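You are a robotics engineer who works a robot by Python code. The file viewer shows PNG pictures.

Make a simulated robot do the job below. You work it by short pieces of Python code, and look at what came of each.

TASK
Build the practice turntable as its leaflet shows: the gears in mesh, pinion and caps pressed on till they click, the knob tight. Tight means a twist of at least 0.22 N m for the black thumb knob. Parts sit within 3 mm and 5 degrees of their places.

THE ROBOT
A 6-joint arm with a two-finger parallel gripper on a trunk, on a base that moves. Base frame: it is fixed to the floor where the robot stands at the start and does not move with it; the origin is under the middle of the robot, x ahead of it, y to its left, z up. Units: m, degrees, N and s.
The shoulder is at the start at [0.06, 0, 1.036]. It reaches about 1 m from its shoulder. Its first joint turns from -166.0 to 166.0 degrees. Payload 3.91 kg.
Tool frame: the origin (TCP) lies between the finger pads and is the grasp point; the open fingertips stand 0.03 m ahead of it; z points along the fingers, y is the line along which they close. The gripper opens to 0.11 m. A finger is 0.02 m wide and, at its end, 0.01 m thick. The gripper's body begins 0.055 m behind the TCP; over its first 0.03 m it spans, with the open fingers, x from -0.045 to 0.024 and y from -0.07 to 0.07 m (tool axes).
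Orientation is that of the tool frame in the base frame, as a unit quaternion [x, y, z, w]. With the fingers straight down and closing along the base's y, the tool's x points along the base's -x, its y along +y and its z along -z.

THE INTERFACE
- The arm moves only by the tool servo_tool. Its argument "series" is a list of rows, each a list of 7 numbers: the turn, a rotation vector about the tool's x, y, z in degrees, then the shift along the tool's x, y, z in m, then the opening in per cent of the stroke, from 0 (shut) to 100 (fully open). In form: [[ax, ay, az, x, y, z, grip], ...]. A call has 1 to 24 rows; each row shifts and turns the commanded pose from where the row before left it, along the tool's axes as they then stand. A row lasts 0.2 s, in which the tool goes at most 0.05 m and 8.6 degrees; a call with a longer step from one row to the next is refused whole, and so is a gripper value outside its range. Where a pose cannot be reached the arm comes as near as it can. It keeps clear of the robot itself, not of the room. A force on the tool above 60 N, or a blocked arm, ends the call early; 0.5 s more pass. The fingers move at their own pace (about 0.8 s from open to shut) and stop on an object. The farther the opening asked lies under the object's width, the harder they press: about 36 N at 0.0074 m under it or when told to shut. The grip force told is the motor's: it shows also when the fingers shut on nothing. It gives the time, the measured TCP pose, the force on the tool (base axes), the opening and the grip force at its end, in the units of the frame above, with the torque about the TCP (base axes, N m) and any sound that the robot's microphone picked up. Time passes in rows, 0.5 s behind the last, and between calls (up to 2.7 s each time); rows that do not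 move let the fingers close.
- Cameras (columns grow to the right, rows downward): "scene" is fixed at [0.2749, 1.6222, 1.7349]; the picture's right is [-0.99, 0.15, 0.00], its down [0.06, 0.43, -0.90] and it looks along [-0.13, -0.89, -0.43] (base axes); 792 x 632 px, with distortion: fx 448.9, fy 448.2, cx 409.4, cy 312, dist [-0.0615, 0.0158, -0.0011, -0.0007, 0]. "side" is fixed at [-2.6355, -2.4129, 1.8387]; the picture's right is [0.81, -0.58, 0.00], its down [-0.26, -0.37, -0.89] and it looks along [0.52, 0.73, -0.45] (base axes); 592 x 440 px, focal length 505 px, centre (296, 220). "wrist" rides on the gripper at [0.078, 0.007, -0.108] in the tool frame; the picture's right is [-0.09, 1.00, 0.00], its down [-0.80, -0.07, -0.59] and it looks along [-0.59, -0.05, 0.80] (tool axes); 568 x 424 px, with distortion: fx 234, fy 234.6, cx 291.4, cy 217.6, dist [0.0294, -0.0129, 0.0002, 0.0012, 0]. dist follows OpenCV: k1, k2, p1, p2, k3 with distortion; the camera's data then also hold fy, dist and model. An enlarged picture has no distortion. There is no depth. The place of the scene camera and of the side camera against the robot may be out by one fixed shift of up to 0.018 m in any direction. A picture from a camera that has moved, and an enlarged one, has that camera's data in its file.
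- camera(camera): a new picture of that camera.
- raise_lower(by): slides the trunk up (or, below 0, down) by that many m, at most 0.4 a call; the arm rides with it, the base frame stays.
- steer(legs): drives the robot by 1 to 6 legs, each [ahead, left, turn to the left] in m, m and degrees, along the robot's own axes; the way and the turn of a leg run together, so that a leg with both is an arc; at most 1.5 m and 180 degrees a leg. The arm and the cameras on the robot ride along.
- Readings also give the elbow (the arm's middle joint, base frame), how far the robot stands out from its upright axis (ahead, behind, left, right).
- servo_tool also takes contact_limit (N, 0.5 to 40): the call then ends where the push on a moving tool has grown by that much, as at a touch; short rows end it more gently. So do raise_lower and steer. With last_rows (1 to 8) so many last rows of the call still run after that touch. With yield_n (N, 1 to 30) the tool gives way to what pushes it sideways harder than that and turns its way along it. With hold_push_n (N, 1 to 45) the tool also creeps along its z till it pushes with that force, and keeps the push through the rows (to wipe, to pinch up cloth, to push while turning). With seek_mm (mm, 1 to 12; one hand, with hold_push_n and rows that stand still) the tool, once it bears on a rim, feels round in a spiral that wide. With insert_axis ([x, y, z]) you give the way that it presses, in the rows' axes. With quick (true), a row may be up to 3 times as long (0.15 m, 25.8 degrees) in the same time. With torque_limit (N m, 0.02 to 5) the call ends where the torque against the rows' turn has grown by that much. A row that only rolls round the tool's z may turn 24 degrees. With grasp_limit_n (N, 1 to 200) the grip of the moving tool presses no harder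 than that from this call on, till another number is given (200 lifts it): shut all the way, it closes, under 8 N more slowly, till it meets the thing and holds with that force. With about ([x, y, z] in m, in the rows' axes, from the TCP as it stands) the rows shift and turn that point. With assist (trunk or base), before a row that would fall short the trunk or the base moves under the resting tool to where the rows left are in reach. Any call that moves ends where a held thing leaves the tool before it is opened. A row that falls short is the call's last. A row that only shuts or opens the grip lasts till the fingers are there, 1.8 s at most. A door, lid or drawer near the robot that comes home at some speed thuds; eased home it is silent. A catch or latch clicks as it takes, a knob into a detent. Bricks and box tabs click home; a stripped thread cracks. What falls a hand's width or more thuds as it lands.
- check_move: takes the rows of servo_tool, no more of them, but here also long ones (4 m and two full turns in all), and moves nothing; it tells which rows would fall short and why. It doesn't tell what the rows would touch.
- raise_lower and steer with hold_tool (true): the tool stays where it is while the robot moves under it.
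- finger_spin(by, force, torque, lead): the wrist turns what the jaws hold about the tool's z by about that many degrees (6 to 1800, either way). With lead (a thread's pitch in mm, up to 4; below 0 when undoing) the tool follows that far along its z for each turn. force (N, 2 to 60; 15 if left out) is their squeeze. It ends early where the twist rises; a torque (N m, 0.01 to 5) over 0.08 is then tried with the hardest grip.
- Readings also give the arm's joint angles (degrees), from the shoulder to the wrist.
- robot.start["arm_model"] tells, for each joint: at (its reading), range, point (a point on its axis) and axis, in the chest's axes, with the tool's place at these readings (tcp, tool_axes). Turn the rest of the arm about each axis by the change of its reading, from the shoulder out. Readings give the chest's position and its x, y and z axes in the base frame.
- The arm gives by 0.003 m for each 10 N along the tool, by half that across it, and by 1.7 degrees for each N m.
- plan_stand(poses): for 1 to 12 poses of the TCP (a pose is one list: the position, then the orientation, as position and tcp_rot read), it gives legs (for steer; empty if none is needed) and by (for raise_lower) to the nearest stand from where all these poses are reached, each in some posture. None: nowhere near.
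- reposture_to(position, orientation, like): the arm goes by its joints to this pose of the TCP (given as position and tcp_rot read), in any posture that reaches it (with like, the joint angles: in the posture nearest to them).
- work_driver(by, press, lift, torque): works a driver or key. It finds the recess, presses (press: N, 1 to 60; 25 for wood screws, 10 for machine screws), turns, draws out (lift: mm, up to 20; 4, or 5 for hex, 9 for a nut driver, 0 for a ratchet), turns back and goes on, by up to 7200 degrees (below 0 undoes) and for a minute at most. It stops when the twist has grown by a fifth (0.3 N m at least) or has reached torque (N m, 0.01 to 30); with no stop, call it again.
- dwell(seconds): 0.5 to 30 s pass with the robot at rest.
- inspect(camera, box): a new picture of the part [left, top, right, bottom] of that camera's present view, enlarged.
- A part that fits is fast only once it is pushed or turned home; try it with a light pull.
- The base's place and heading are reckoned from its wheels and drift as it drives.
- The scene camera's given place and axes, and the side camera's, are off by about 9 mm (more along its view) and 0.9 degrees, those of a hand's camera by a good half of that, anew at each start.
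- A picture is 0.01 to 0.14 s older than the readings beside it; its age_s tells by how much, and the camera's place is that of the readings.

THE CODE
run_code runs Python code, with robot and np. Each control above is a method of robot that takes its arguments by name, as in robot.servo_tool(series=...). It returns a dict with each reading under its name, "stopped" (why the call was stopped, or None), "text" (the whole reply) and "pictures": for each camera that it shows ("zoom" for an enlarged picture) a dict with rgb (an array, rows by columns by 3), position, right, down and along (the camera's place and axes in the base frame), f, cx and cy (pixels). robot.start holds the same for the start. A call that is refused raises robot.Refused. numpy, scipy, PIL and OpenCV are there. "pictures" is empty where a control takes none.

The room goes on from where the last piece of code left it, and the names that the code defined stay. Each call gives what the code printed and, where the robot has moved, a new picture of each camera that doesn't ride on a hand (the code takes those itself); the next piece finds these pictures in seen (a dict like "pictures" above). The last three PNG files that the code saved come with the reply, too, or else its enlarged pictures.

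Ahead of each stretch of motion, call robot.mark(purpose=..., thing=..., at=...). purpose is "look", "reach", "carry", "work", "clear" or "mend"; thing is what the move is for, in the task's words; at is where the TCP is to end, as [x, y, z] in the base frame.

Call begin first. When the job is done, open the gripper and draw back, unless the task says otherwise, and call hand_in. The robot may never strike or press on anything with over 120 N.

Request:
begin()

```text
The code runs in /workdir/runs/start0.
time_s: 0.0
position: [0.261, 0.401, 1.0627]
tcp_rot: [0.001, 1.0, -0.001, 0.001]
force: [0.0, -0.1, -0.6]
wrist_torque: [0.0, 0.0, 0.0]
opening: 0.1099
grip_force: 0.0
joint angles: [-71.6, 23.8, 0.0, 88.2, 0.0, 68.0, 71.6]
elbow: [0.1013, 0.1213, 1.4487]
trunk travel left (down, up): [-0.451, 0.089]
robot x, y, heading: [0.0017, -0.0029, 0.1]
stands out: [0.307, 0.28, 0.472, 0.28]
chest position: [0.0001, 0.002, 1.0358]
chest axes: [[1.0, 0.0, 0.0], [0.0, 1.0, -0.0013], [0.0, 0.0013, 1.0]]
at 0 s; pictures: scene, side
```

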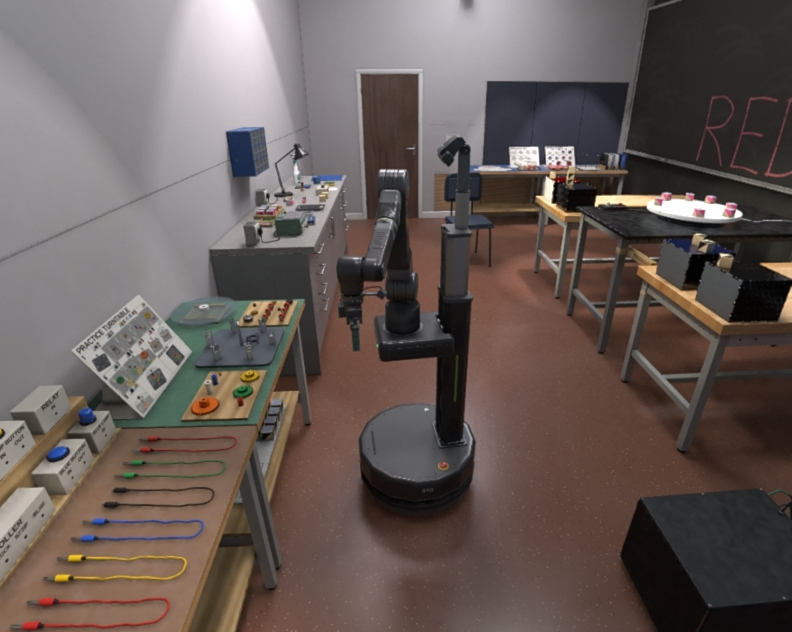

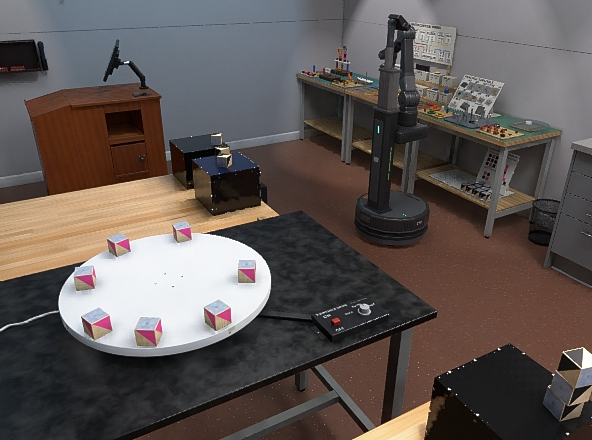

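```python
import json
from PIL import Image
def save(p,name):
    Image.fromarray(np.asarray(p['rgb']).astype(np.uint8)).save(name)
print({k:v for k,v in robot.start.items() if k not in ('pictures',)})
r=robot.inspect(camera='scene',box=[65,285,200,425]); save(r['pictures']['zoom'],'a.png')
print({k:v for k,v in r['pictures']['zoom'].items() if k!='rgb'}, r['pictures']['zoom']['rgb'].shape)
r=robot.inspect(camera='scene',box=[160,285,310,430]); save(r['pictures']['zoom'],'b.png')
r=robot.inspect(camera='side',box=[440,65,560,155]); save(r['pictures']['zoom'],'c.png')
```

```text
{'stopped': None, 'text': 'time_s: 0.0\nposition: [0.261, 0.401, 1.0627]\ntcp_rot: [0.001, 1.0, -0.001, 0.001]\nforce: [0.0, -0.1, -0.6]\nwrist_torque: [0.0, 0.0, 0.0]\nopening: 0.1099\ngrip_force: 0.0\njoint angles: [-71.6, 23.8, 0.0, 88.2, 0.0, 68.0, 71.6]\nelbow: [0.1013, 0.1213, 1.4487]\ntrunk travel left (down, up): [-0.451, 0.089]\nrobot x, y, heading: [0.0017, -0.0029, 0.1]\nstands out: [0.307, 0.28, 0.472, 0.28]\nchest position: [0.0001, 0.002, 1.0358]\nchest axes: [[1.0, 0.0, 0.0], [0.0, 1.0, -0.0013], [0.0, 0.0013, 1.0]]', 'time_s': 0.0, 'position': [0.261, 0.401, 1.0627], 'tcp_rot': [0.001, 1.0, -0.001, 0.001], 'force': [0.0, -0.1, -0.6], 'wrist_torque': [0.0, 0.0, 0.0], 'opening': 0.1099, 'grip_force': 0.0, 'joint angles': [-71.6, 23.8, 0.0, 88.2, 0.0, 68.0, 71.6], 'elbow': [0.1013, 0.1213, 1.4487], 'trunk travel left (down, up)': [-0.451, 0.089], 'robot x, y, heading': [0.0017, -0.0029, 0.1], 'stands out': [0.307, 0.28, 0.472, 0.28], 'chest position': [0.0001, 0.002, 1.0358], 'chest axes': [[1.0, 0.0, 0.0], [0.0, 1.0, -0.0013], [0.0, 0.0013, 1.0]], 'arm_model': {'at': [-71.61, 23.83, 0.0, 88.18, 0.0, 67.97, 71.61], 'range': [[-164.0, 164.0], [-84.0, 118.0], [0.0, 0.0], [2.0, 152.0],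 [-164.0, 164.0], [-115.0, 115.0], [-172.0, 172.0]], 'point': [[0.06, -0.0011, -0.1799], [0.06, -0.0013, 0.0001], [0.0764, 0.048, 0.1182], [0.1004, 0.1196, 0.4138], [0.1282, 0.2033, 0.3244], [0.2615, 0.3982, 0.2329], [0.2615, 0.3984, 0.1629]], 'axis': [[0.0, 0.0013, -1.0], [-0.9489, 0.3155, 0.0004], [0.0, 0.0, 0.0], [-0.9489, 0.3155, 0.0004], [0.2925, 0.8802, -0.3737], [-0.9489, 0.3155, 0.0004], [0.0001, 0.0016, -1.0]], 'slides': [False, False, False, False, False, False, False], 'tcp': [0.2615, 0.3986, 0.0279], 'tool_axes': [[-1.0, 0.0, -0.0001], [0.0, 1.0, 0.0016], [0.0001, 0.0016, -1.0]]}}
{'position': array([0.2749, 1.6222, 1.7349]), 'right': array([-0.9893,  0.1459,  0.    ]), 'down': array([ 0.0634,  0.4296, -0.9008]), 'along': array([-0.1314, -0.8911, -0.4343]), 'f': 1954.1, 'cx': 1633.2, 'cy': 120.2, 'age_s': 0.097} (632, 792, 3)
at 0 s; pictures: a.png, b.png, c.png
```

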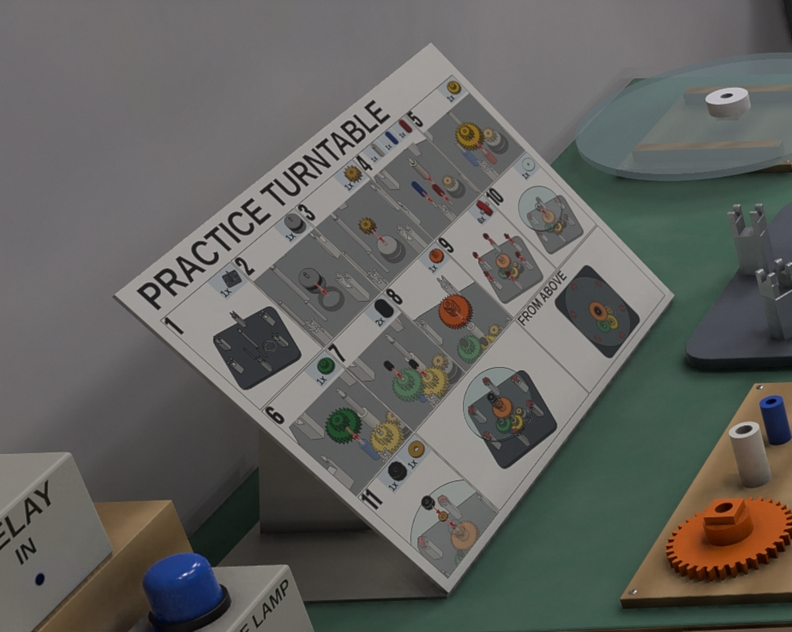

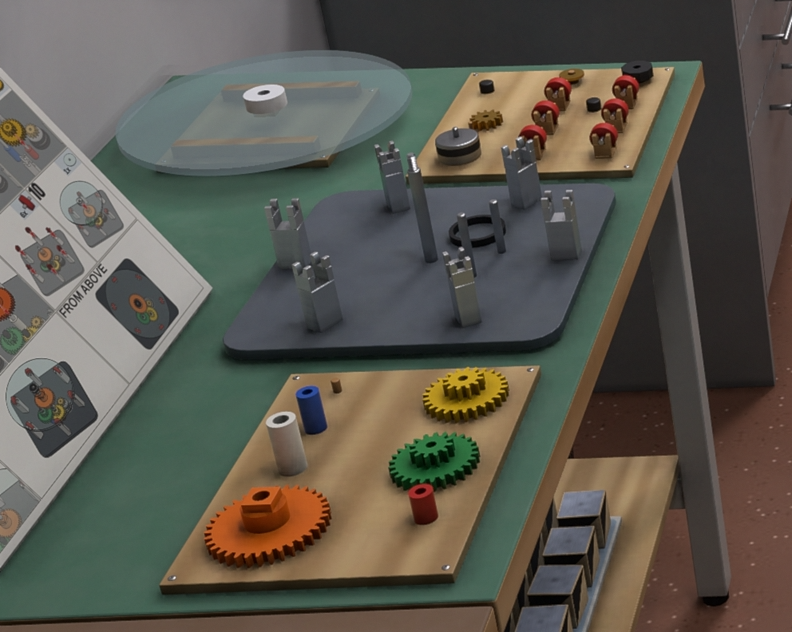

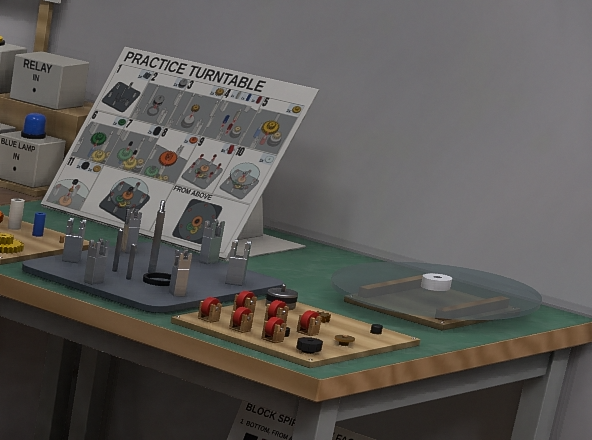

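```python
r=robot.inspect(camera='scene',box=[85,315,155,375]); save(r['pictures']['zoom'],'a.png')
print({k:v for k,v in r['pictures']['zoom'].items() if k!='rgb'}, r['pictures']['zoom']['rgb'].shape)
r=robot.inspect(camera='scene',box=[110,340,190,410]); save(r['pictures']['zoom'],'b.png')
r=robot.camera(camera='wrist'); save(r['pictures']['wrist'],'c.png')
print({k:v for k,v in r['pictures']['wrist'].items() if k!='rgb'})
print({k:v for k,v in robot.start['pictures']['scene'].items() if k!='rgb'})
```

```text
{'position': array([0.2749, 1.6222, 1.7349]), 'right': array([-0.9893,  0.1459,  0.    ]), 'down': array([ 0.0634,  0.4296, -0.9008]), 'along': array([-0.1314, -0.8911, -0.4343]), 'f': 4571.6, 'cx': 3415.5, 'cy': -33.1, 'age_s': 0.097} (632, 792, 3)
{'position': array([0.1837, 0.4071, 1.1707]), 'right': array([8.810e-02, 9.961e-01, 5.000e-04]), 'down': array([ 0.8016, -0.0712,  0.5937]), 'along': array([ 0.5914, -0.0519, -0.8047]), 'f': 234.0, 'cx': 291.4, 'cy': 217.6, 'fy': 234.6, 'dist': array([ 0.0294, -0.0129,  0.0002,  0.0012,  0.    ]), 'model': 'radial', 'age_s': 0.036}
{'position': array([0.2749, 1.6222, 1.7349]), 'right': array([-0.9893,  0.1459,  0.    ]), 'down': array([ 0.0634,  0.4296, -0.9008]), 'along': array([-0.1314, -0.8911, -0.4343]), 'f': 448.9, 'cx': 409.4, 'cy': 312.0, 'fy': 448.2, 'dist': array([-0.0615,  0.0158, -0.0011, -0.0007,  0.    ]), 'model': 'radial', 'age_s': 0.097}
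at 0 s; pictures: a.png, b.png, c.png
```

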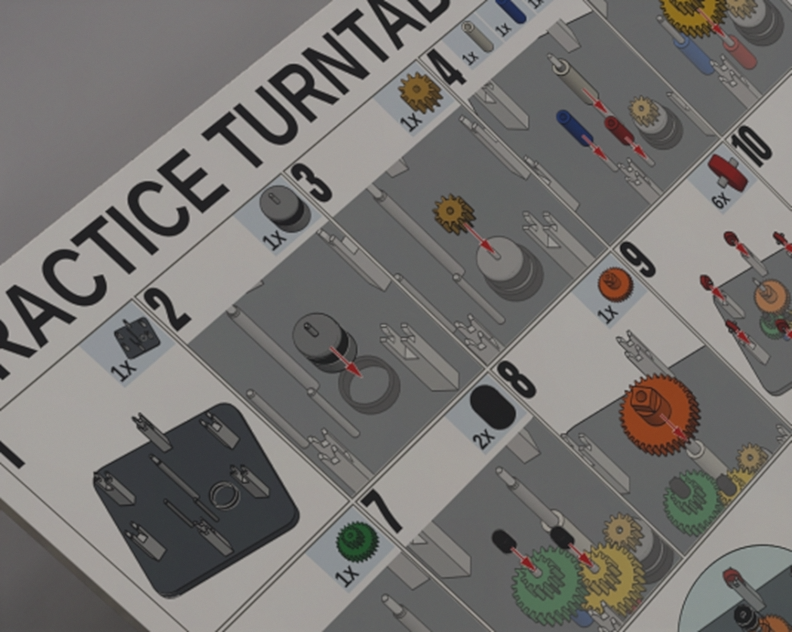

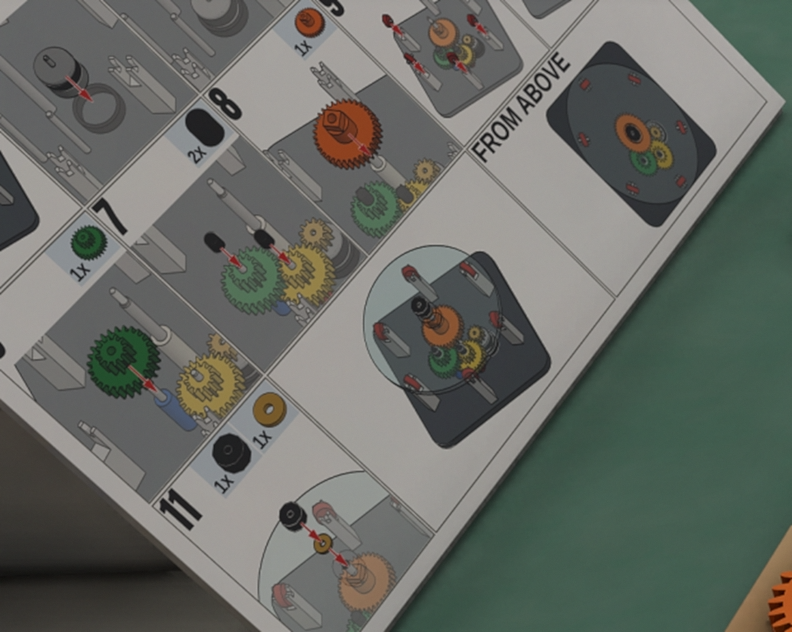

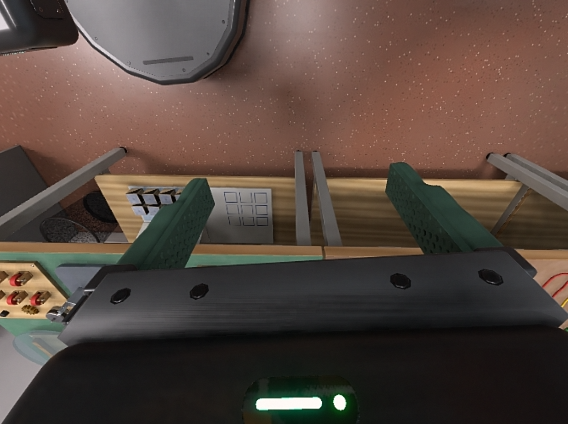

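```python
import cv2
def cam(p): return {k:(np.array(v,float) if k in('position','right','down','along','dist') else v) for k,v in p.items()}
def ray(p,u,v):
    f=p['f']; fy=p.get('fy',f)
    if p.get('dist') is not None:
        K=np.array([[f,0,p['cx']],[0,fy,p['cy']],[0,0,1.]])
        x,y=cv2.undistortPoints(np.array([[[u,v]]],float),K,np.array(p['dist'],float))[0,0]
    else:
        x=(u-p['cx'])/f; y=(v-p['cy'])/fy
    d=np.array(p['along'])+x*np.array(p['right'])+y*np.array(p['down'])
    return np.array(p['position'],float), d/np.linalg.norm(d)
def proj(p,X):
    X=np.asarray(X,float); sh=X.shape[:-1]
    d=X.reshape(-1,3)-np.array(p['position'])
    z=d@np.array(p['along']); x=d@np.array(p['right'])/z; y=d@np.array(p['down'])/z
    f=p['f']; fy=p.get('fy',f)
    if p.get('dist') is not None:
        k1,k2,p1,p2,k3=p['dist']; r2=x*x+y*y; rad=1+k1*r2+k2*r2*r2+k3*r2**3
        x,y=x*rad+2*p1*x*y+p2*(r2+2*x*x), y*rad+p1*(r2+2*y*y)+2*p2*x*y
    return np.stack([f*x+p['cx'],fy*y+p['cy']],-1).reshape(sh+(2,))
def onz(p,u,v,z):
    o,d=ray(p,u,v); return o+d*(z-o[2])/d[2]
def tri(rays):
    A=np.zeros((3,3));b=np.zeros(3)
    for o,d in rays:
        M=np.eye(3)-np.outer(d,d);A+=M;b+=M@o
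    X=np.linalg.solve(A,b)
    return X,[float(np.linalg.norm(np.cross(X-o,d))) for o,d in rays]
zl=robot.inspect(camera='scene',box=[65,285,200,425])['pictures']['zoom']
cor=[(113,294),(431,43),(674,296),(447,595)]
# far plane mosaic
tiles=[robot.inspect(camera='scene',box=b)['pictures']['zoom'] for b in ([65,285,165,365],[100,285,200,365],[65,345,165,425],[100,345,200,425],[100,320,200,400])]
W,H=1700,1250
Hm=cv2.getPerspectiveTransform(np.float32([(0,0),(W,0),(W,H),(0,H)]),np.float32(cor))
g=np.stack(np.meshgrid(np.arange(W),np.arange(H)),-1).reshape(-1,1,2).astype(np.float32)
uv=cv2.perspectiveTransform(g,Hm).reshape(H,W,2)
D=np.array(zl['along'])+((uv[...,0:1]-zl['cx'])/zl['f'])*np.array(zl['right'])+((uv[...,1:2]-zl['cy'])/zl['f'])*np.array(zl['down'])+np.array(zl['position'])
out=np.zeros((H,W,3),np.uint8)
for t in tiles:
    q=proj(t,D).astype(np.float32)
    m=(q[...,0]>1)&(q[...,0]<790)&(q[...,1]>1)&(q[...,1]<630)
    im=cv2.remap(t['rgb'],q[...,0],q[...,1],cv2.INTER_CUBIC); out[m]=im[m]
out=np.clip(out*1.45,0,255).astype(np.uint8)
Image.fromarray(out[:,:]).save('a.png')
r=robot.inspect(camera='scene',box=[230,292,305,335]); save(r['pictures']['zoom'],'b.png')
r=robot.inspect(camera='scene',box=[185,310,290,375]); save(r['pictures']['zoom'],'c.png')
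```

```text
at 0 s; pictures: a.png, b.png, c.png
```

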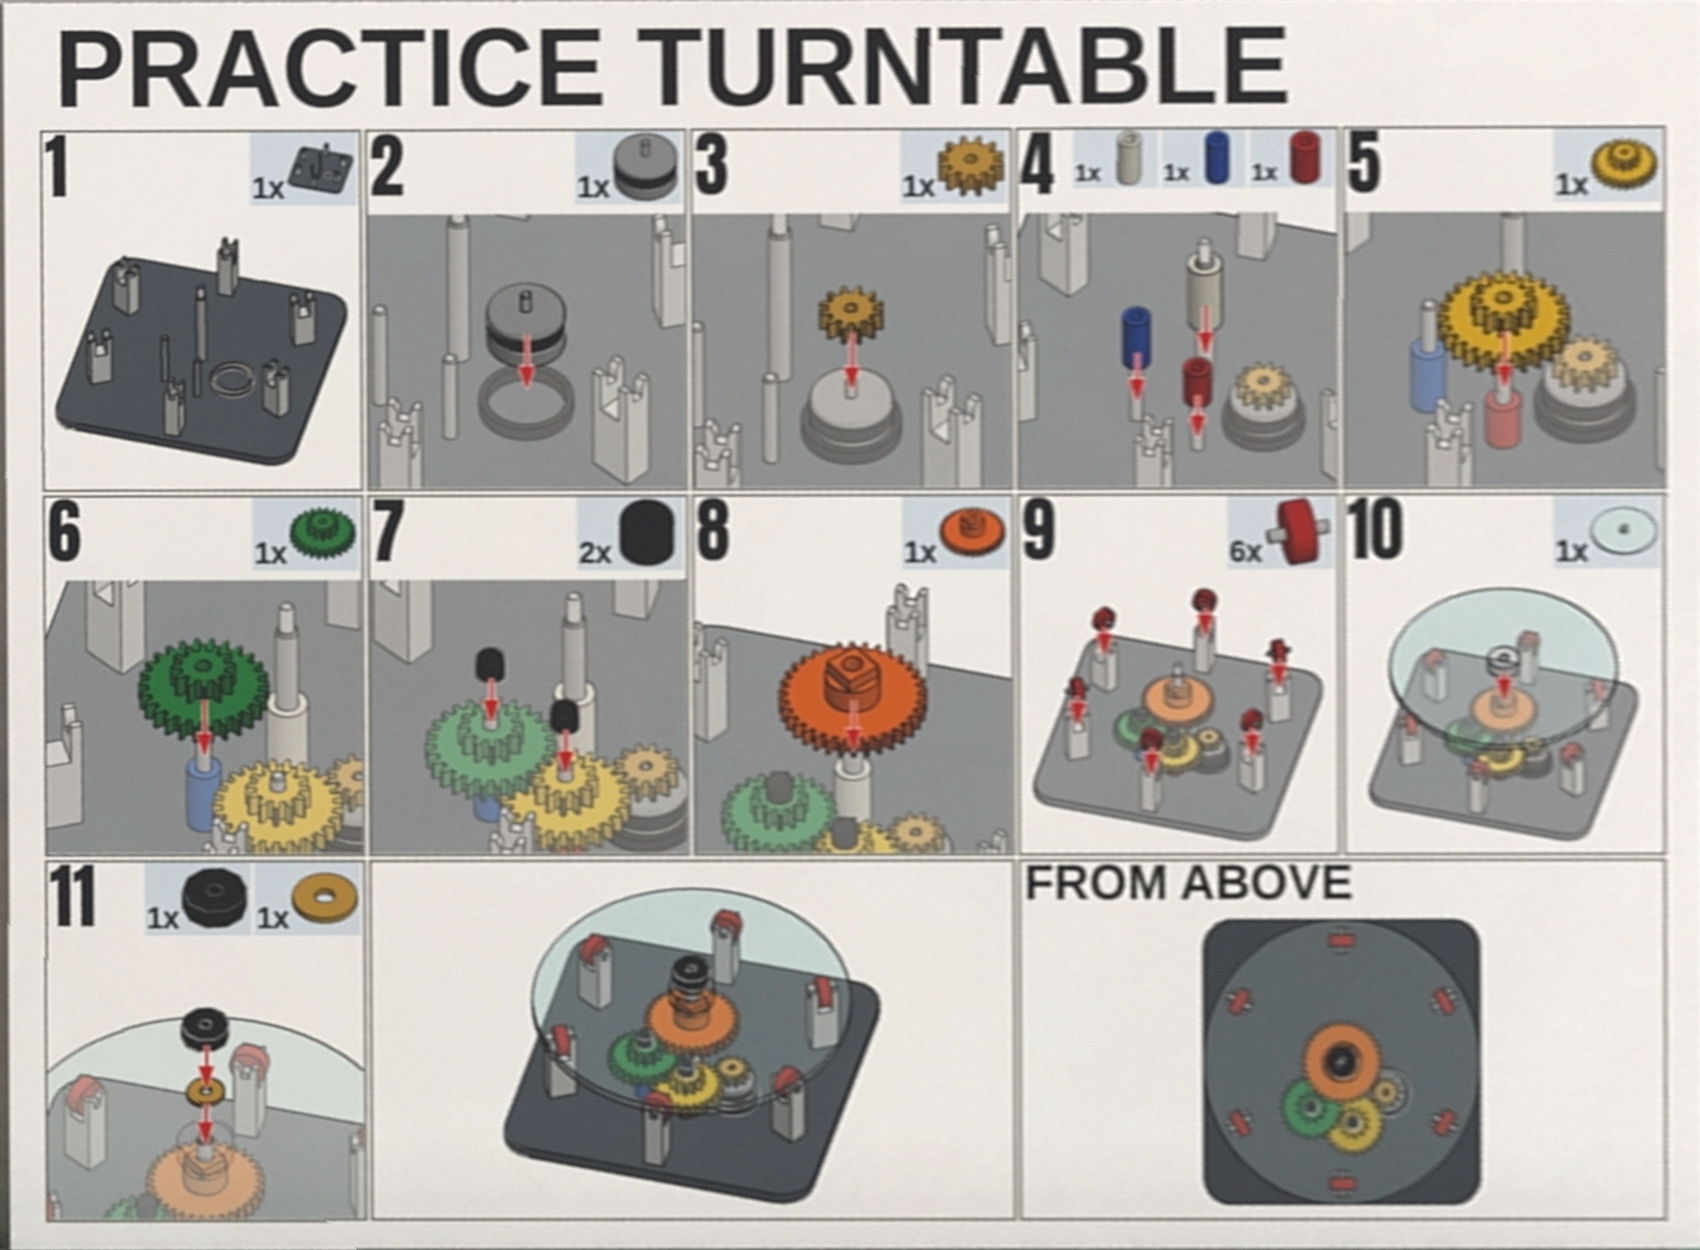

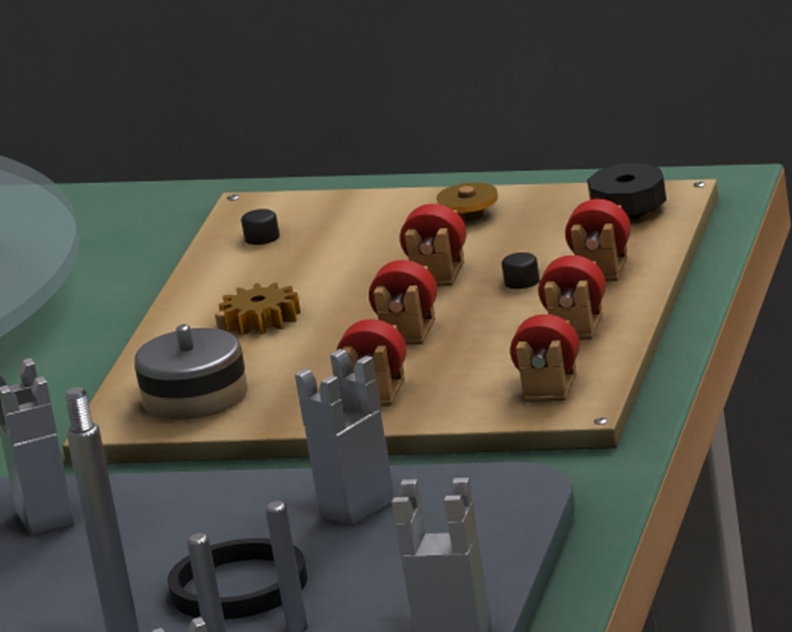

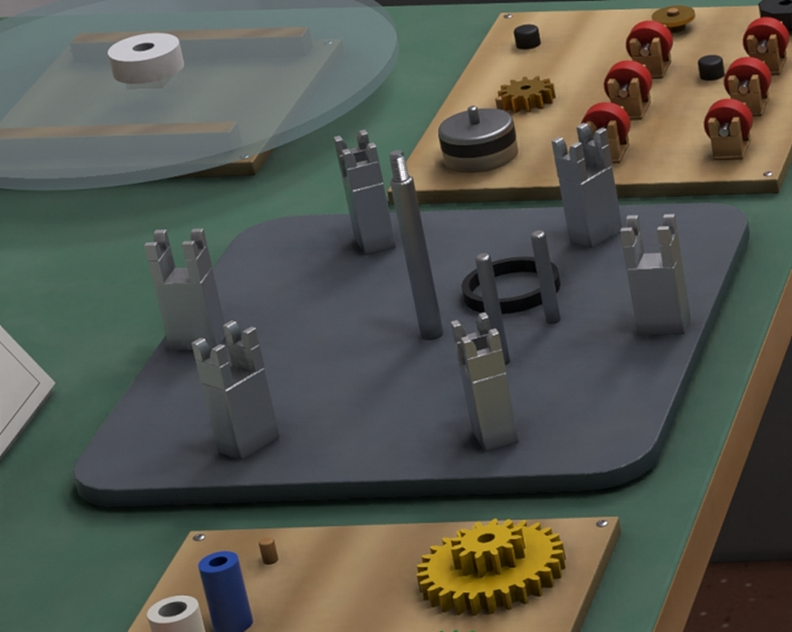

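```python
Z={}
def insp(camera,box,name=None):
    p=robot.inspect(camera=camera,box=[float(b) for b in box])['pictures']['zoom']
    if name: save(p,name)
    return p
Z['s1']=insp('scene',[185,310,290,375])
Z['s2']=insp('scene',[230,292,305,335])
Z['s3']=insp('scene',[175,362,275,428],'a.png')
Z['d1']=insp('side',[440,100,520,150],'b.png')
Z['s4']=insp('scene',[160,288,245,335],'c.png')
```

```text
at 0 s; pictures: a.png, b.png, c.png
```

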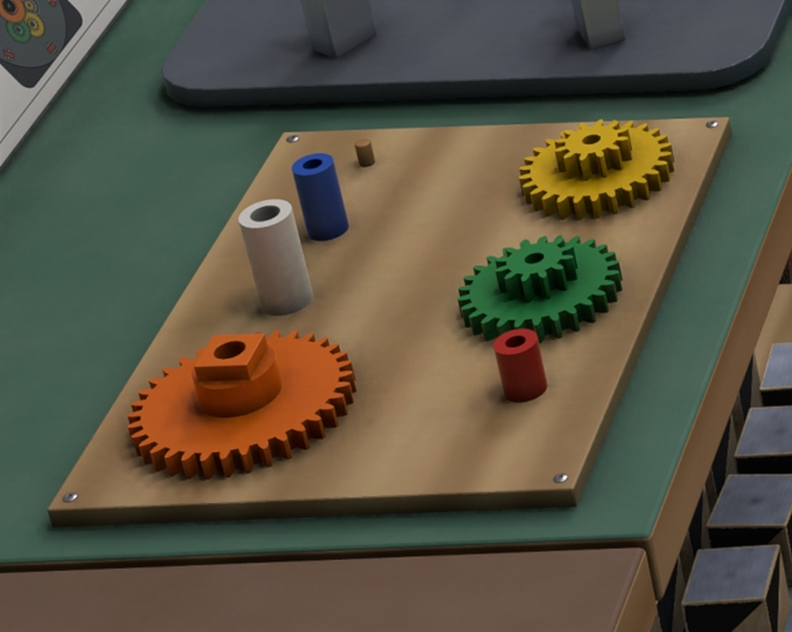

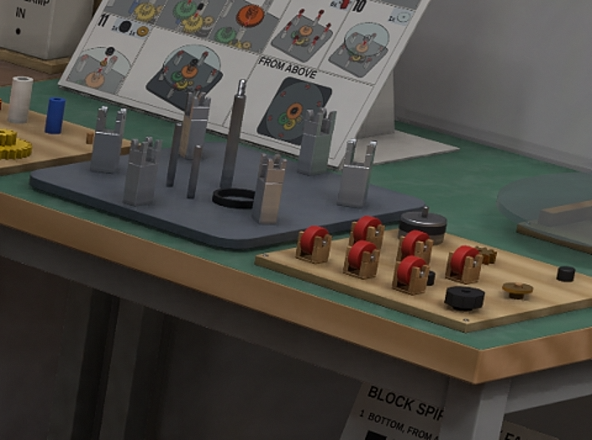

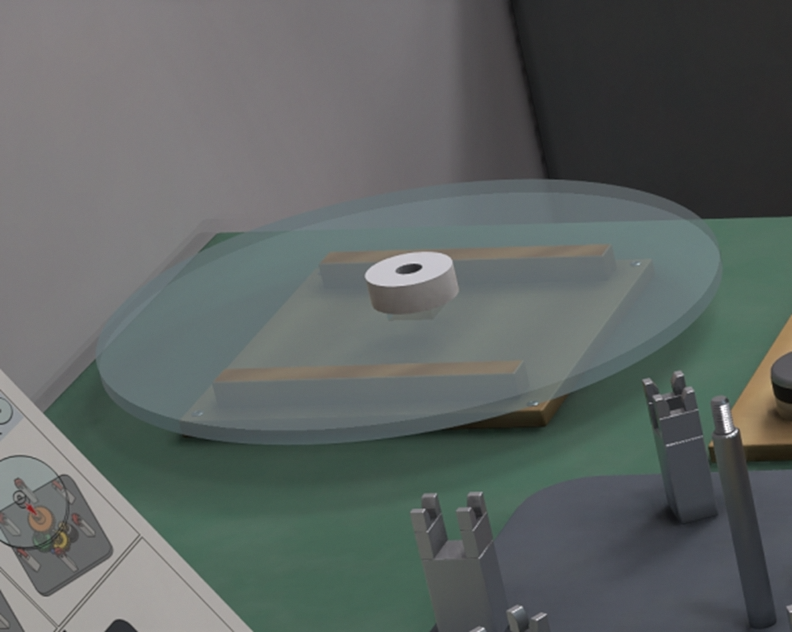

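```python
np.set_printoptions(precision=4,suppress=True,linewidth=160)
pairs={'post top':(('s1',398,154),('d1',243,81)),
'post base':(('s1',431,333),('d1',228,191)),
'motor shaft':(('s2',184,327),('d1',425,208)),
'knob':(('s2',626,178),('d1',466,290)),
'washer':(('s2',467,190),('d1',518,285)),
'cap far':(('s2',259,216),('d1',566,268)),
'ring':(('s1',511,278),('d1',235,193)),
'pinY':(('s1',539,234),('d1',197,147)),
'pinG':(('s1',484,257),('d1',178,125)),
'blue':(('s3',313,163),('d1',58,100)),
'white':(('s3',265,212),('d1',22,79)),
'screw':(('s2',601,421),('d1',266,256)),
'screw2':(('s2',700,185),('d1',466,320)),
}
for k,(a,b) in pairs.items():
    X,e=tri([ray(Z[a[0]],a[1],a[2]),ray(Z[b[0]],b[1],b[2])]); print(k,X,np.round(e,4))
```

```text
post top [ 0.7192 -0.0776  0.8832] [0.0332 0.0332]
post base [ 0.7198 -0.0824  0.767 ] [0.0335 0.0335]
motor shaft [ 0.7301 -0.3049  0.8014] [0.0344 0.0344]
knob [ 0.5567 -0.4728  0.7891] [0.0328 0.0328]
washer [ 0.6321 -0.4795  0.7834] [0.034 0.034]
cap far [ 0.7274 -0.4684  0.7808] [0.0341 0.0341]
ring [ 0.6799 -0.1189  0.7797] [0.0332 0.0332]
pinY [ 0.6524 -0.084   0.8249] [0.0333 0.0333]
pinG [ 0.6738 -0.0412  0.8352] [0.033 0.033]
blue [0.7671 0.1861 0.7973] [0.0316 0.0316]
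white [0.7725 0.2424 0.8083] [0.0319 0.0319]
screw [ 0.5495 -0.2568  0.7686] [0.0322 0.0322]
screw2 [ 0.5255 -0.4982  0.772 ] [0.033 0.033]
at 0 s; pictures: none, as the robot has not moved
```

```python
Z['h1']=insp('scene',[315,275,405,360],'a.png')
Z['h2']=insp('wrist',[100,150,260,290],'b.png')
Z['h3']=insp('wrist',[360,140,520,280],'c.png')
print(proj(Z['h1'],[[0.261,0.401+0.055,1.0627-0.03],[0.261,0.401-0.055,1.0627-0.03],[0.261,0.401,1.0627],[0.1837,0.4071,1.1707]]))
for k in('h2','h3'): print({a:b for a,b in Z[k].items() if a!='rgb'})
```

```text
[[376.4778 597.3994]
 [365.7578 466.7874]
 [367.2378 467.2378]
 [546.6252 226.404 ]]
{'position': array([0.1837, 0.4071, 1.1707]), 'right': array([0.0881, 0.9961, 0.0005]), 'down': array([ 0.8016, -0.0712,  0.5937]), 'along': array([ 0.5914, -0.0519, -0.8047]), 'f': 707.9, 'cx': 617.8, 'cy': 203.3, 'age_s': 0.036}
{'position': array([0.1837, 0.4071, 1.1707]), 'right': array([0.0881, 0.9961, 0.0005]), 'down': array([ 0.8016, -0.0712,  0.5937]), 'along': array([ 0.5914, -0.0519, -0.8047]), 'f': 709.6, 'cx': -159.3, 'cy': 233.3, 'age_s': 0.036}
at 0 s; pictures: a.png, b.png, c.png
```

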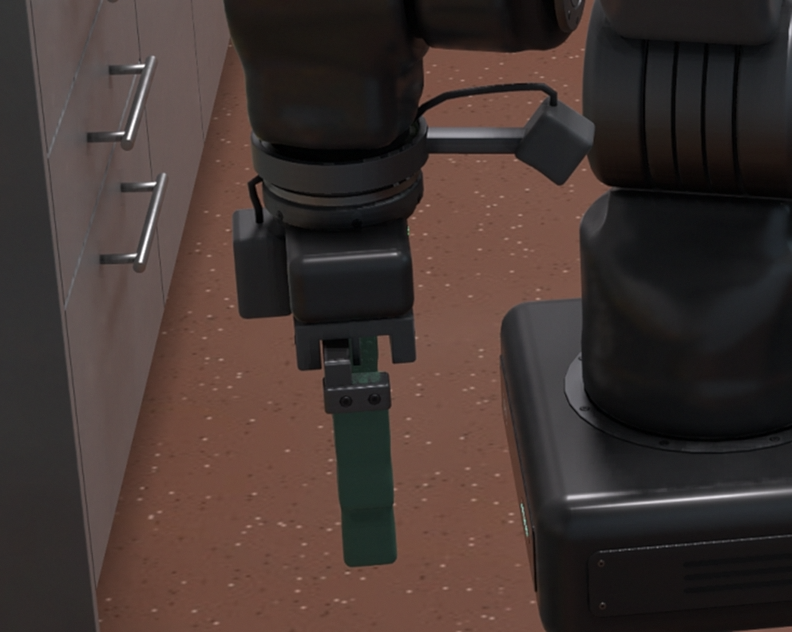

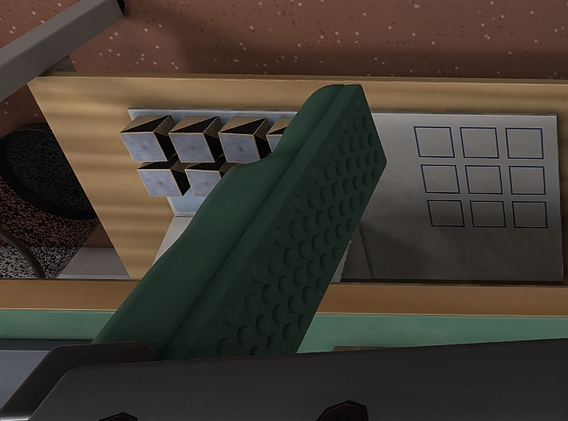

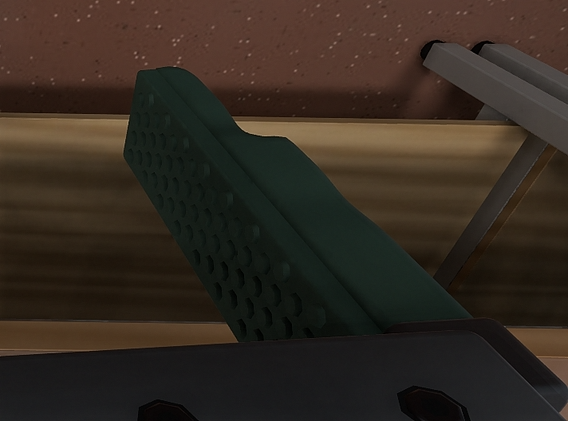

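```python
from scipy.spatial.transform import Rotation as Rot
from scipy.optimize import least_squares
st=robot.start
R0=Rot.from_quat(st['tcp_rot']).as_matrix(); p0=np.array(st['position'])
w=Z['h2']
Rc=np.stack([w['right'],w['down'],w['along']],1)
print('cam in tool',R0.T@(w['position']-p0)); print(R0.T@Rc)
def t2w(X): return p0+np.asarray(X)@R0.T
print(proj(Z['h2'],t2w([[0.01,-0.055,0.03],[-0.01,-0.055,0.03]])))
print(proj(Z['h3'],t2w([[0.01,0.055,0.03],[-0.01,0.055,0.03]])))
for nm,(k,u,v) in dict(a=('h2',361,85),b=('h2',386,163),c=('h3',137,71),d=('h3',124,154)).items():
    print(nm,R0.T@(onz(Z[k],u,v,p0[2]-0.03)-p0))
r=robot.camera(camera='wrist'); print(r.keys()); print(r['text'])
# rough layout by the scene camera
for nm,(k,u,v,z) in dict(platter=('s4',409,268,0.81),orange=('s3',229,349,0.80),yellow=('s3',592,139,0.79),green=('s3',535,258,0.79),red=('s3',516,341,0.795),post=('s1',431,333,0.77),motor=('s2',184,327,0.80),knob=('s2',626,178,0.79),tablecorner=('s2',779,165,0.76),tablecorner2=('s3',650,541,0.76)).items():
    print(nm,onz(Z[k],u,v,z))
Z['h2']=insp('wrist',[175,165,235,215],'b.png')
Z['h3']=insp('wrist',[370,150,430,200],'c.png')
```

```text
cam in tool [ 0.0771  0.0057 -0.1082]
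[[-0.0861 -0.8029 -0.5899]
 [ 0.9963 -0.0708 -0.0491]
 [-0.0023 -0.592   0.806 ]]
[[364.6387  94.6849]
 [390.0184 171.0147]]
[[101.3034  83.2642]
 [ 89.7483 165.3843]]
a [ 0.0123 -0.0551  0.0301]
b [-0.0078 -0.0554  0.0301]
c [0.0122 0.062  0.0299]
d [-0.0076  0.0622  0.0299]
dict_keys(['stopped', 'text', 'taken', 'pictures'])
taken
platter [ 0.9893 -0.4867  0.81  ]
orange [0.7963 0.2885 0.8   ]
yellow [0.6698 0.1223 0.79  ]
green [0.6788 0.2221 0.79  ]
red [0.6731 0.294  0.795 ]
post [ 0.748 -0.137  0.77 ]
motor [ 0.7615 -0.3801  0.8   ]
knob [ 0.5805 -0.5432  0.79  ]
tablecorner [ 0.5142 -0.6171  0.76  ]
tablecorner2 [0.6037 0.3991 0.76  ]
at 0 s; pictures: b.png, c.png
```

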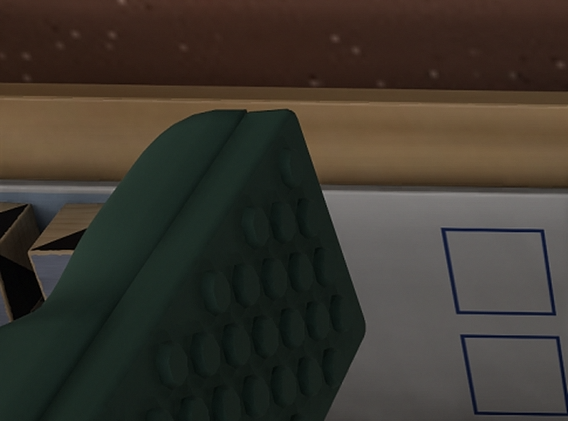

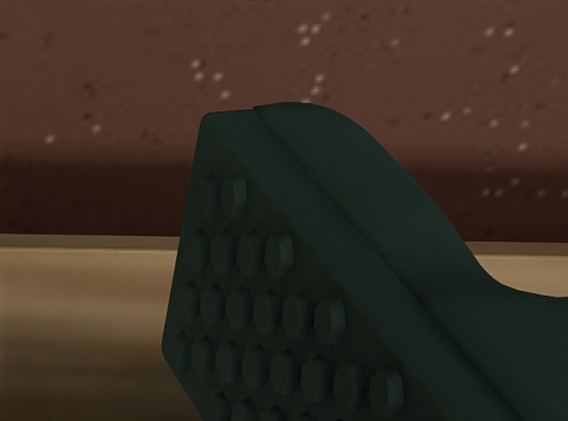

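```python
w0=robot.camera(camera='wrist')['pictures']['wrist']
Image.fromarray(w0['rgb']).resize((1136,848),Image.BICUBIC).save('a.png')
for u,v in [(300,152),(317,152),(122,150),(490,157)]: print('foot',onz(w0,u,v,0))
for u,v in [(30,254),(220,253),(320,251)]: print('edge',onz(w0,u,v,0.76))
def qdown(yaw):
    # yaw: rotation about base z from the default (tool x = -base x)
    return (Rot.from_euler('z',yaw,degrees=True)*Rot.from_quat([0,1,0,0])).as_quat()
P=[[0.98,-0.48,0.82],[0.98,-0.48,0.95],[0.8,0.31,0.8],[0.8,0.31,0.95],[0.57,-0.53,0.8],[0.6,-0.1,0.85],[0.74,-0.1,0.97]]
print(robot.plan_stand(poses=[p+list(qdown(0)) for p in P])['text'])
```

```text
foot [0.6313 0.4124 0.    ]
foot [0.6391 0.4994 0.    ]
foot [ 0.5438 -0.4887  0.    ]
foot [0.7488 1.3836 0.    ]
edge [ 0.5381 -0.2605  0.76  ]
edge [0.577  0.1971 0.76  ]
edge [0.592 0.441 0.76 ]
legs: [[0.3, -0.15, 0.0]]
by: 0.0
at 0 s; pictures: scene, side, a.png
```

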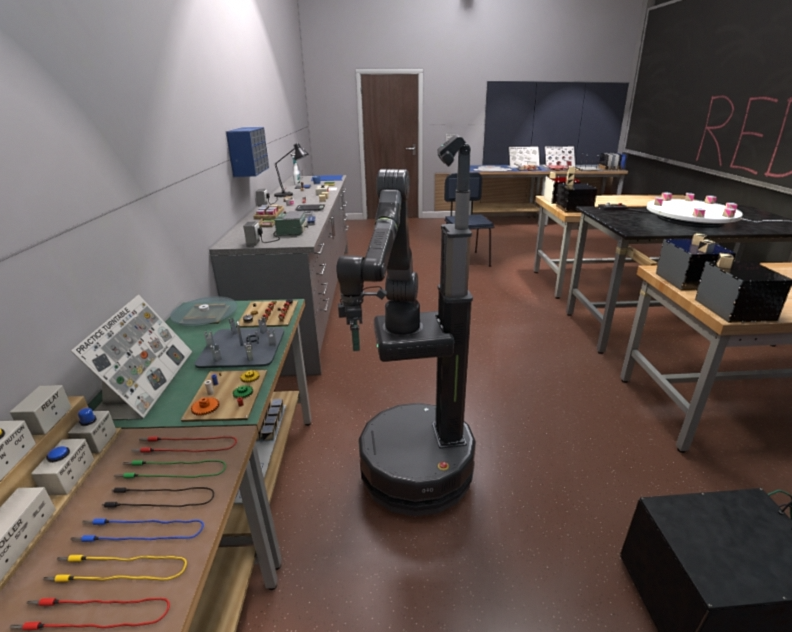

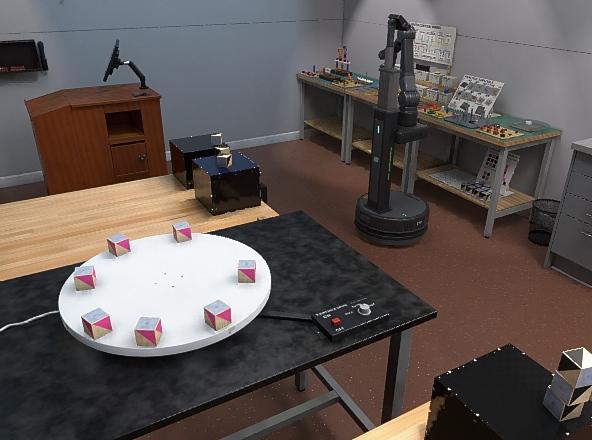

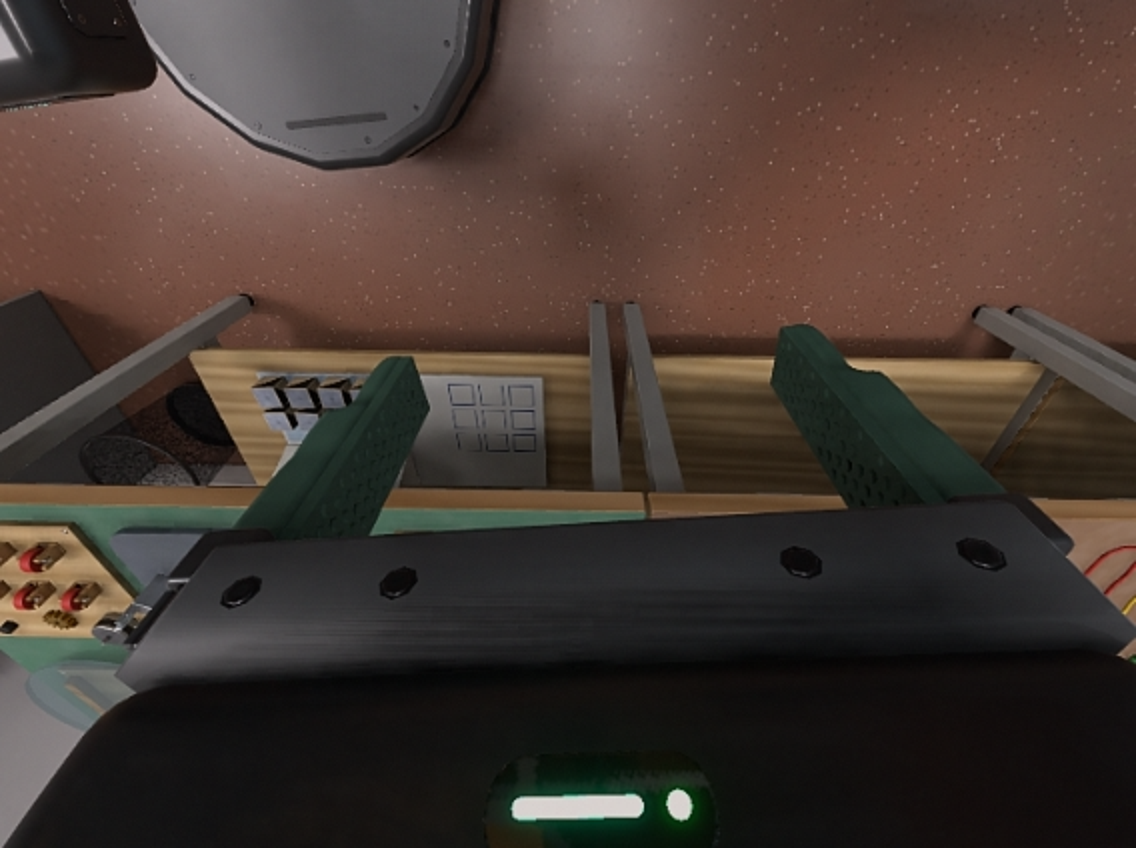

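```python
for sh in ([0.235,-0.21],[0.22,-0.21]):
  for p in P:
    q=[p[0]-sh[0],p[1]-sh[1],p[2]]
    print(sh,p,robot.plan_stand(poses=[q+list(qdown(0))])['text'].replace('\n',' '))
print(robot.check_move(series=[[0,0,0,-0.48,-0.68,0.24,100]])['text'])
print(robot.check_move(series=[[0,0,0,-0.52,-0.68,0.24,100]])['text'])
```

```text
[0.235, -0.21] [0.98, -0.48, 0.82] legs: [[0.15, 0.0, 0.0]] by: 0.0
[0.235, -0.21] [0.98, -0.48, 0.95] legs: [[0.15, 0.0, 0.0]] by: 0.0
[0.235, -0.21] [0.8, 0.31, 0.8] legs: [[0.075, 0.075, 0.0]] by: 0.0
[0.235, -0.21] [0.8, 0.31, 0.95] legs: [[0.075, 0.075, 0.0]] by: 0.0
[0.235, -0.21] [0.57, -0.53, 0.8] legs: [] by: 0.0
[0.235, -0.21] [0.6, -0.1, 0.85] legs: [] by: 0.0
[0.235, -0.21] [0.74, -0.1, 0.97] legs: [] by: 0.0
[0.22, -0.21] [0.98, -0.48, 0.82] legs: [[0.15, 0.0, 0.0]] by: 0.0
[0.22, -0.21] [0.98, -0.48, 0.95] legs: [[0.15, 0.0, 0.0]] by: 0.0
[0.22, -0.21] [0.8, 0.31, 0.8] legs: [[0.075, 0.075, 0.0]] by: 0.0
[0.22, -0.21] [0.8, 0.31, 0.95] legs: [[0.075, 0.075, 0.0]] by: 0.0
[0.22, -0.21] [0.57, -0.53, 0.8] legs: [] by: 0.0
[0.22, -0.21] [0.6, -0.1, 0.85] legs: [] by: 0.0
[0.22, -0.21] [0.74, -0.1, 0.97] legs: [] by: 0.0
every row is in reach
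every row is in reach
at 0 s; pictures: scene, side
```

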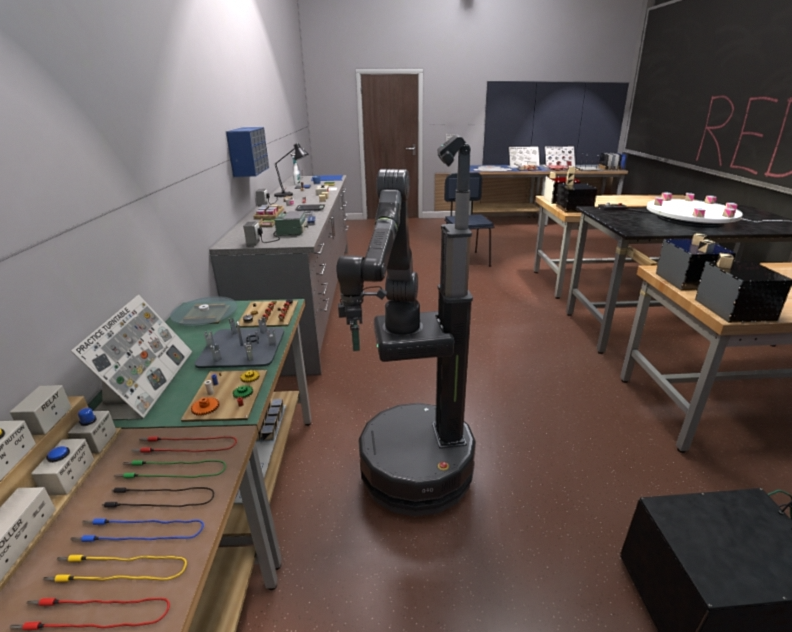

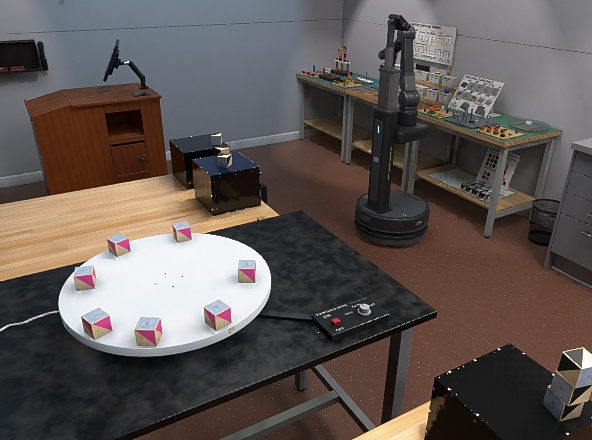

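```python
import pickle,time
LOG=[]; S={}
def upd(r):
    if 'position' in r:
        S['p']=np.array(r['position'],float); S['R']=Rot.from_quat(r['tcp_rot']).as_matrix(); S['r']=r
        LOG.append({k:v for k,v in r.items() if k!='pictures'})
    return r
def yaw_of(R): return np.degrees(np.arctan2(-R[1,0],-R[0,0]))
def Rdown(yaw): return (Rot.from_euler('z',yaw,degrees=True)*Rot.from_quat([0,1,0,0])).as_matrix()
def brief(r):
    R=Rot.from_quat(r['tcp_rot']).as_matrix()
    known=('stopped','text','time_s','position','tcp_rot','force','wrist_torque','opening','grip_force','joint angles','elbow','trunk travel left (down, up)','robot x, y, heading','stands out','chest position','chest axes','pictures')
    print('t',r['time_s'],'p',r['position'],'yaw %.2f'%yaw_of(R),'z',np.round(R[:,2],4),'F',r['force'],'T',r['wrist_torque'],'open',r['opening'],'gf',r['grip_force'],'stop',r['stopped'],{k:v for k,v in r.items() if k not in known})
F6=1404.0; MW,MH,MCX,MCY=3400,1750,1740.0,1290.0
V={}
def mosaic(name,rows=(0,300),cols=(0,568)):
    """undistorted 6x wrist view put together from enlarged pictures"""
    out=np.zeros((MH,MW,3),np.uint8); best=np.full((MH,MW),-1.0,np.float32)
    bw,bh=96,72
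    us=np.linspace(cols[0],cols[1]-bw,max(1,int(np.ceil((cols[1]-cols[0]-bw)/(bw-8)))+1))
    vs=np.linspace(rows[0],rows[1]-bh,max(1,int(np.ceil((rows[1]-rows[0]-bh)/(bh-8)))+1))
    for v in vs:
        for u in us:
            t=robot.inspect(camera='wrist',box=[float(u),float(v),float(u+bw),float(v+bh)])['pictures']['zoom']
            s=F6/t['f']; h,w_=t['rgb'].shape[:2]
            x0=MCX-s*t['cx']; y0=MCY-s*t['cy']
            X0,Y0=max(0,int(np.ceil(x0))),max(0,int(np.ceil(y0))); X1,Y1=min(MW,int(x0+s*(w_-1))),min(MH,int(y0+s*(h-1)))
            if X1<=X0 or Y1<=Y0: continue
            gx,gy=np.meshgrid((np.arange(X0,X1)-x0)/s,(np.arange(Y0,Y1)-y0)/s)
            im=cv2.remap(t['rgb'],gx.astype(np.float32),gy.astype(np.float32),cv2.INTER_CUBIC)
            d=np.minimum(np.minimum(gx,w_-1-gx),np.minimum(gy,h-1-gy)).astype(np.float32)
            m=d>best[Y0:Y1,X0:X1]; out[Y0:Y1,X0:X1][m]=im[m]; best[Y0:Y1,X0:X1][m]=d[m]
    V[name]=dict(rgb=out,position=np.array(t['position']),right=np.array(t['right']),down=np.array(t['down']),along=np.array(t['along']),f=F6,cx=MCX,cy=MCY,tp=S['p'].copy(),tR=S['R'].copy(),opening=S['r']['opening'],joints=S['r']['joint angles'])
    return V[name]
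def show(name,fn='a.png',box=None,scale=None,gain=1.0):
    im=V[name]['rgb']
    if box is None: box=(0,0,MW,MH)
    x0,y0,x1,y1=[int(b) for b in box]; im=im[y0:y1,x0:x1]
    if scale is None: scale=0.5
    im=cv2.resize(im,None,fx=scale,fy=scale,interpolation=cv2.INTER_AREA if scale<1 else cv2.INTER_CUBIC)
    Image.fromarray(np.clip(im*float(gain),0,255).astype(np.uint8)).save(fn)
upd(robot.start)
t0=time.time(); mosaic('v0'); print(time.time()-t0)
robot.mark(purpose='reach',thing='motor',at=[0.496,0.2,1.063])
r=upd(robot.steer(legs=[[0.235,-0.20,0]])); print(r['text'])
mosaic('v1'); show('v1')
```

```text
57.49195218086243
time_s: 2.2
position: [0.4966, 0.196, 1.0626]
tcp_rot: [0.002, 1.0, -0.002, 0.0]
force: [0.6, -0.2, -0.1]
wrist_torque: [0.01, 0.02, -0.04]
opening: 0.1099
grip_force: 0.1
joint angles: [-71.6, 23.9, 0.0, 88.1, 0.0, 68.0, 71.6]
elbow: [0.336, -0.0825, 1.4502]
trunk travel left (down, up): [-0.451, 0.089]
robot x, y, heading: [0.2341, -0.2035, -0.3]
stands out: [0.306, 0.28, 0.473, 0.28]
chest position: [0.2328, -0.2023, 1.0364]
chest axes: [[1.0, -0.0055, 0.0003], [0.0055, 1.0, -0.0016], [-0.0003, 0.0016, 1.0]]
at 2 s; pictures: scene, side, a.png
```

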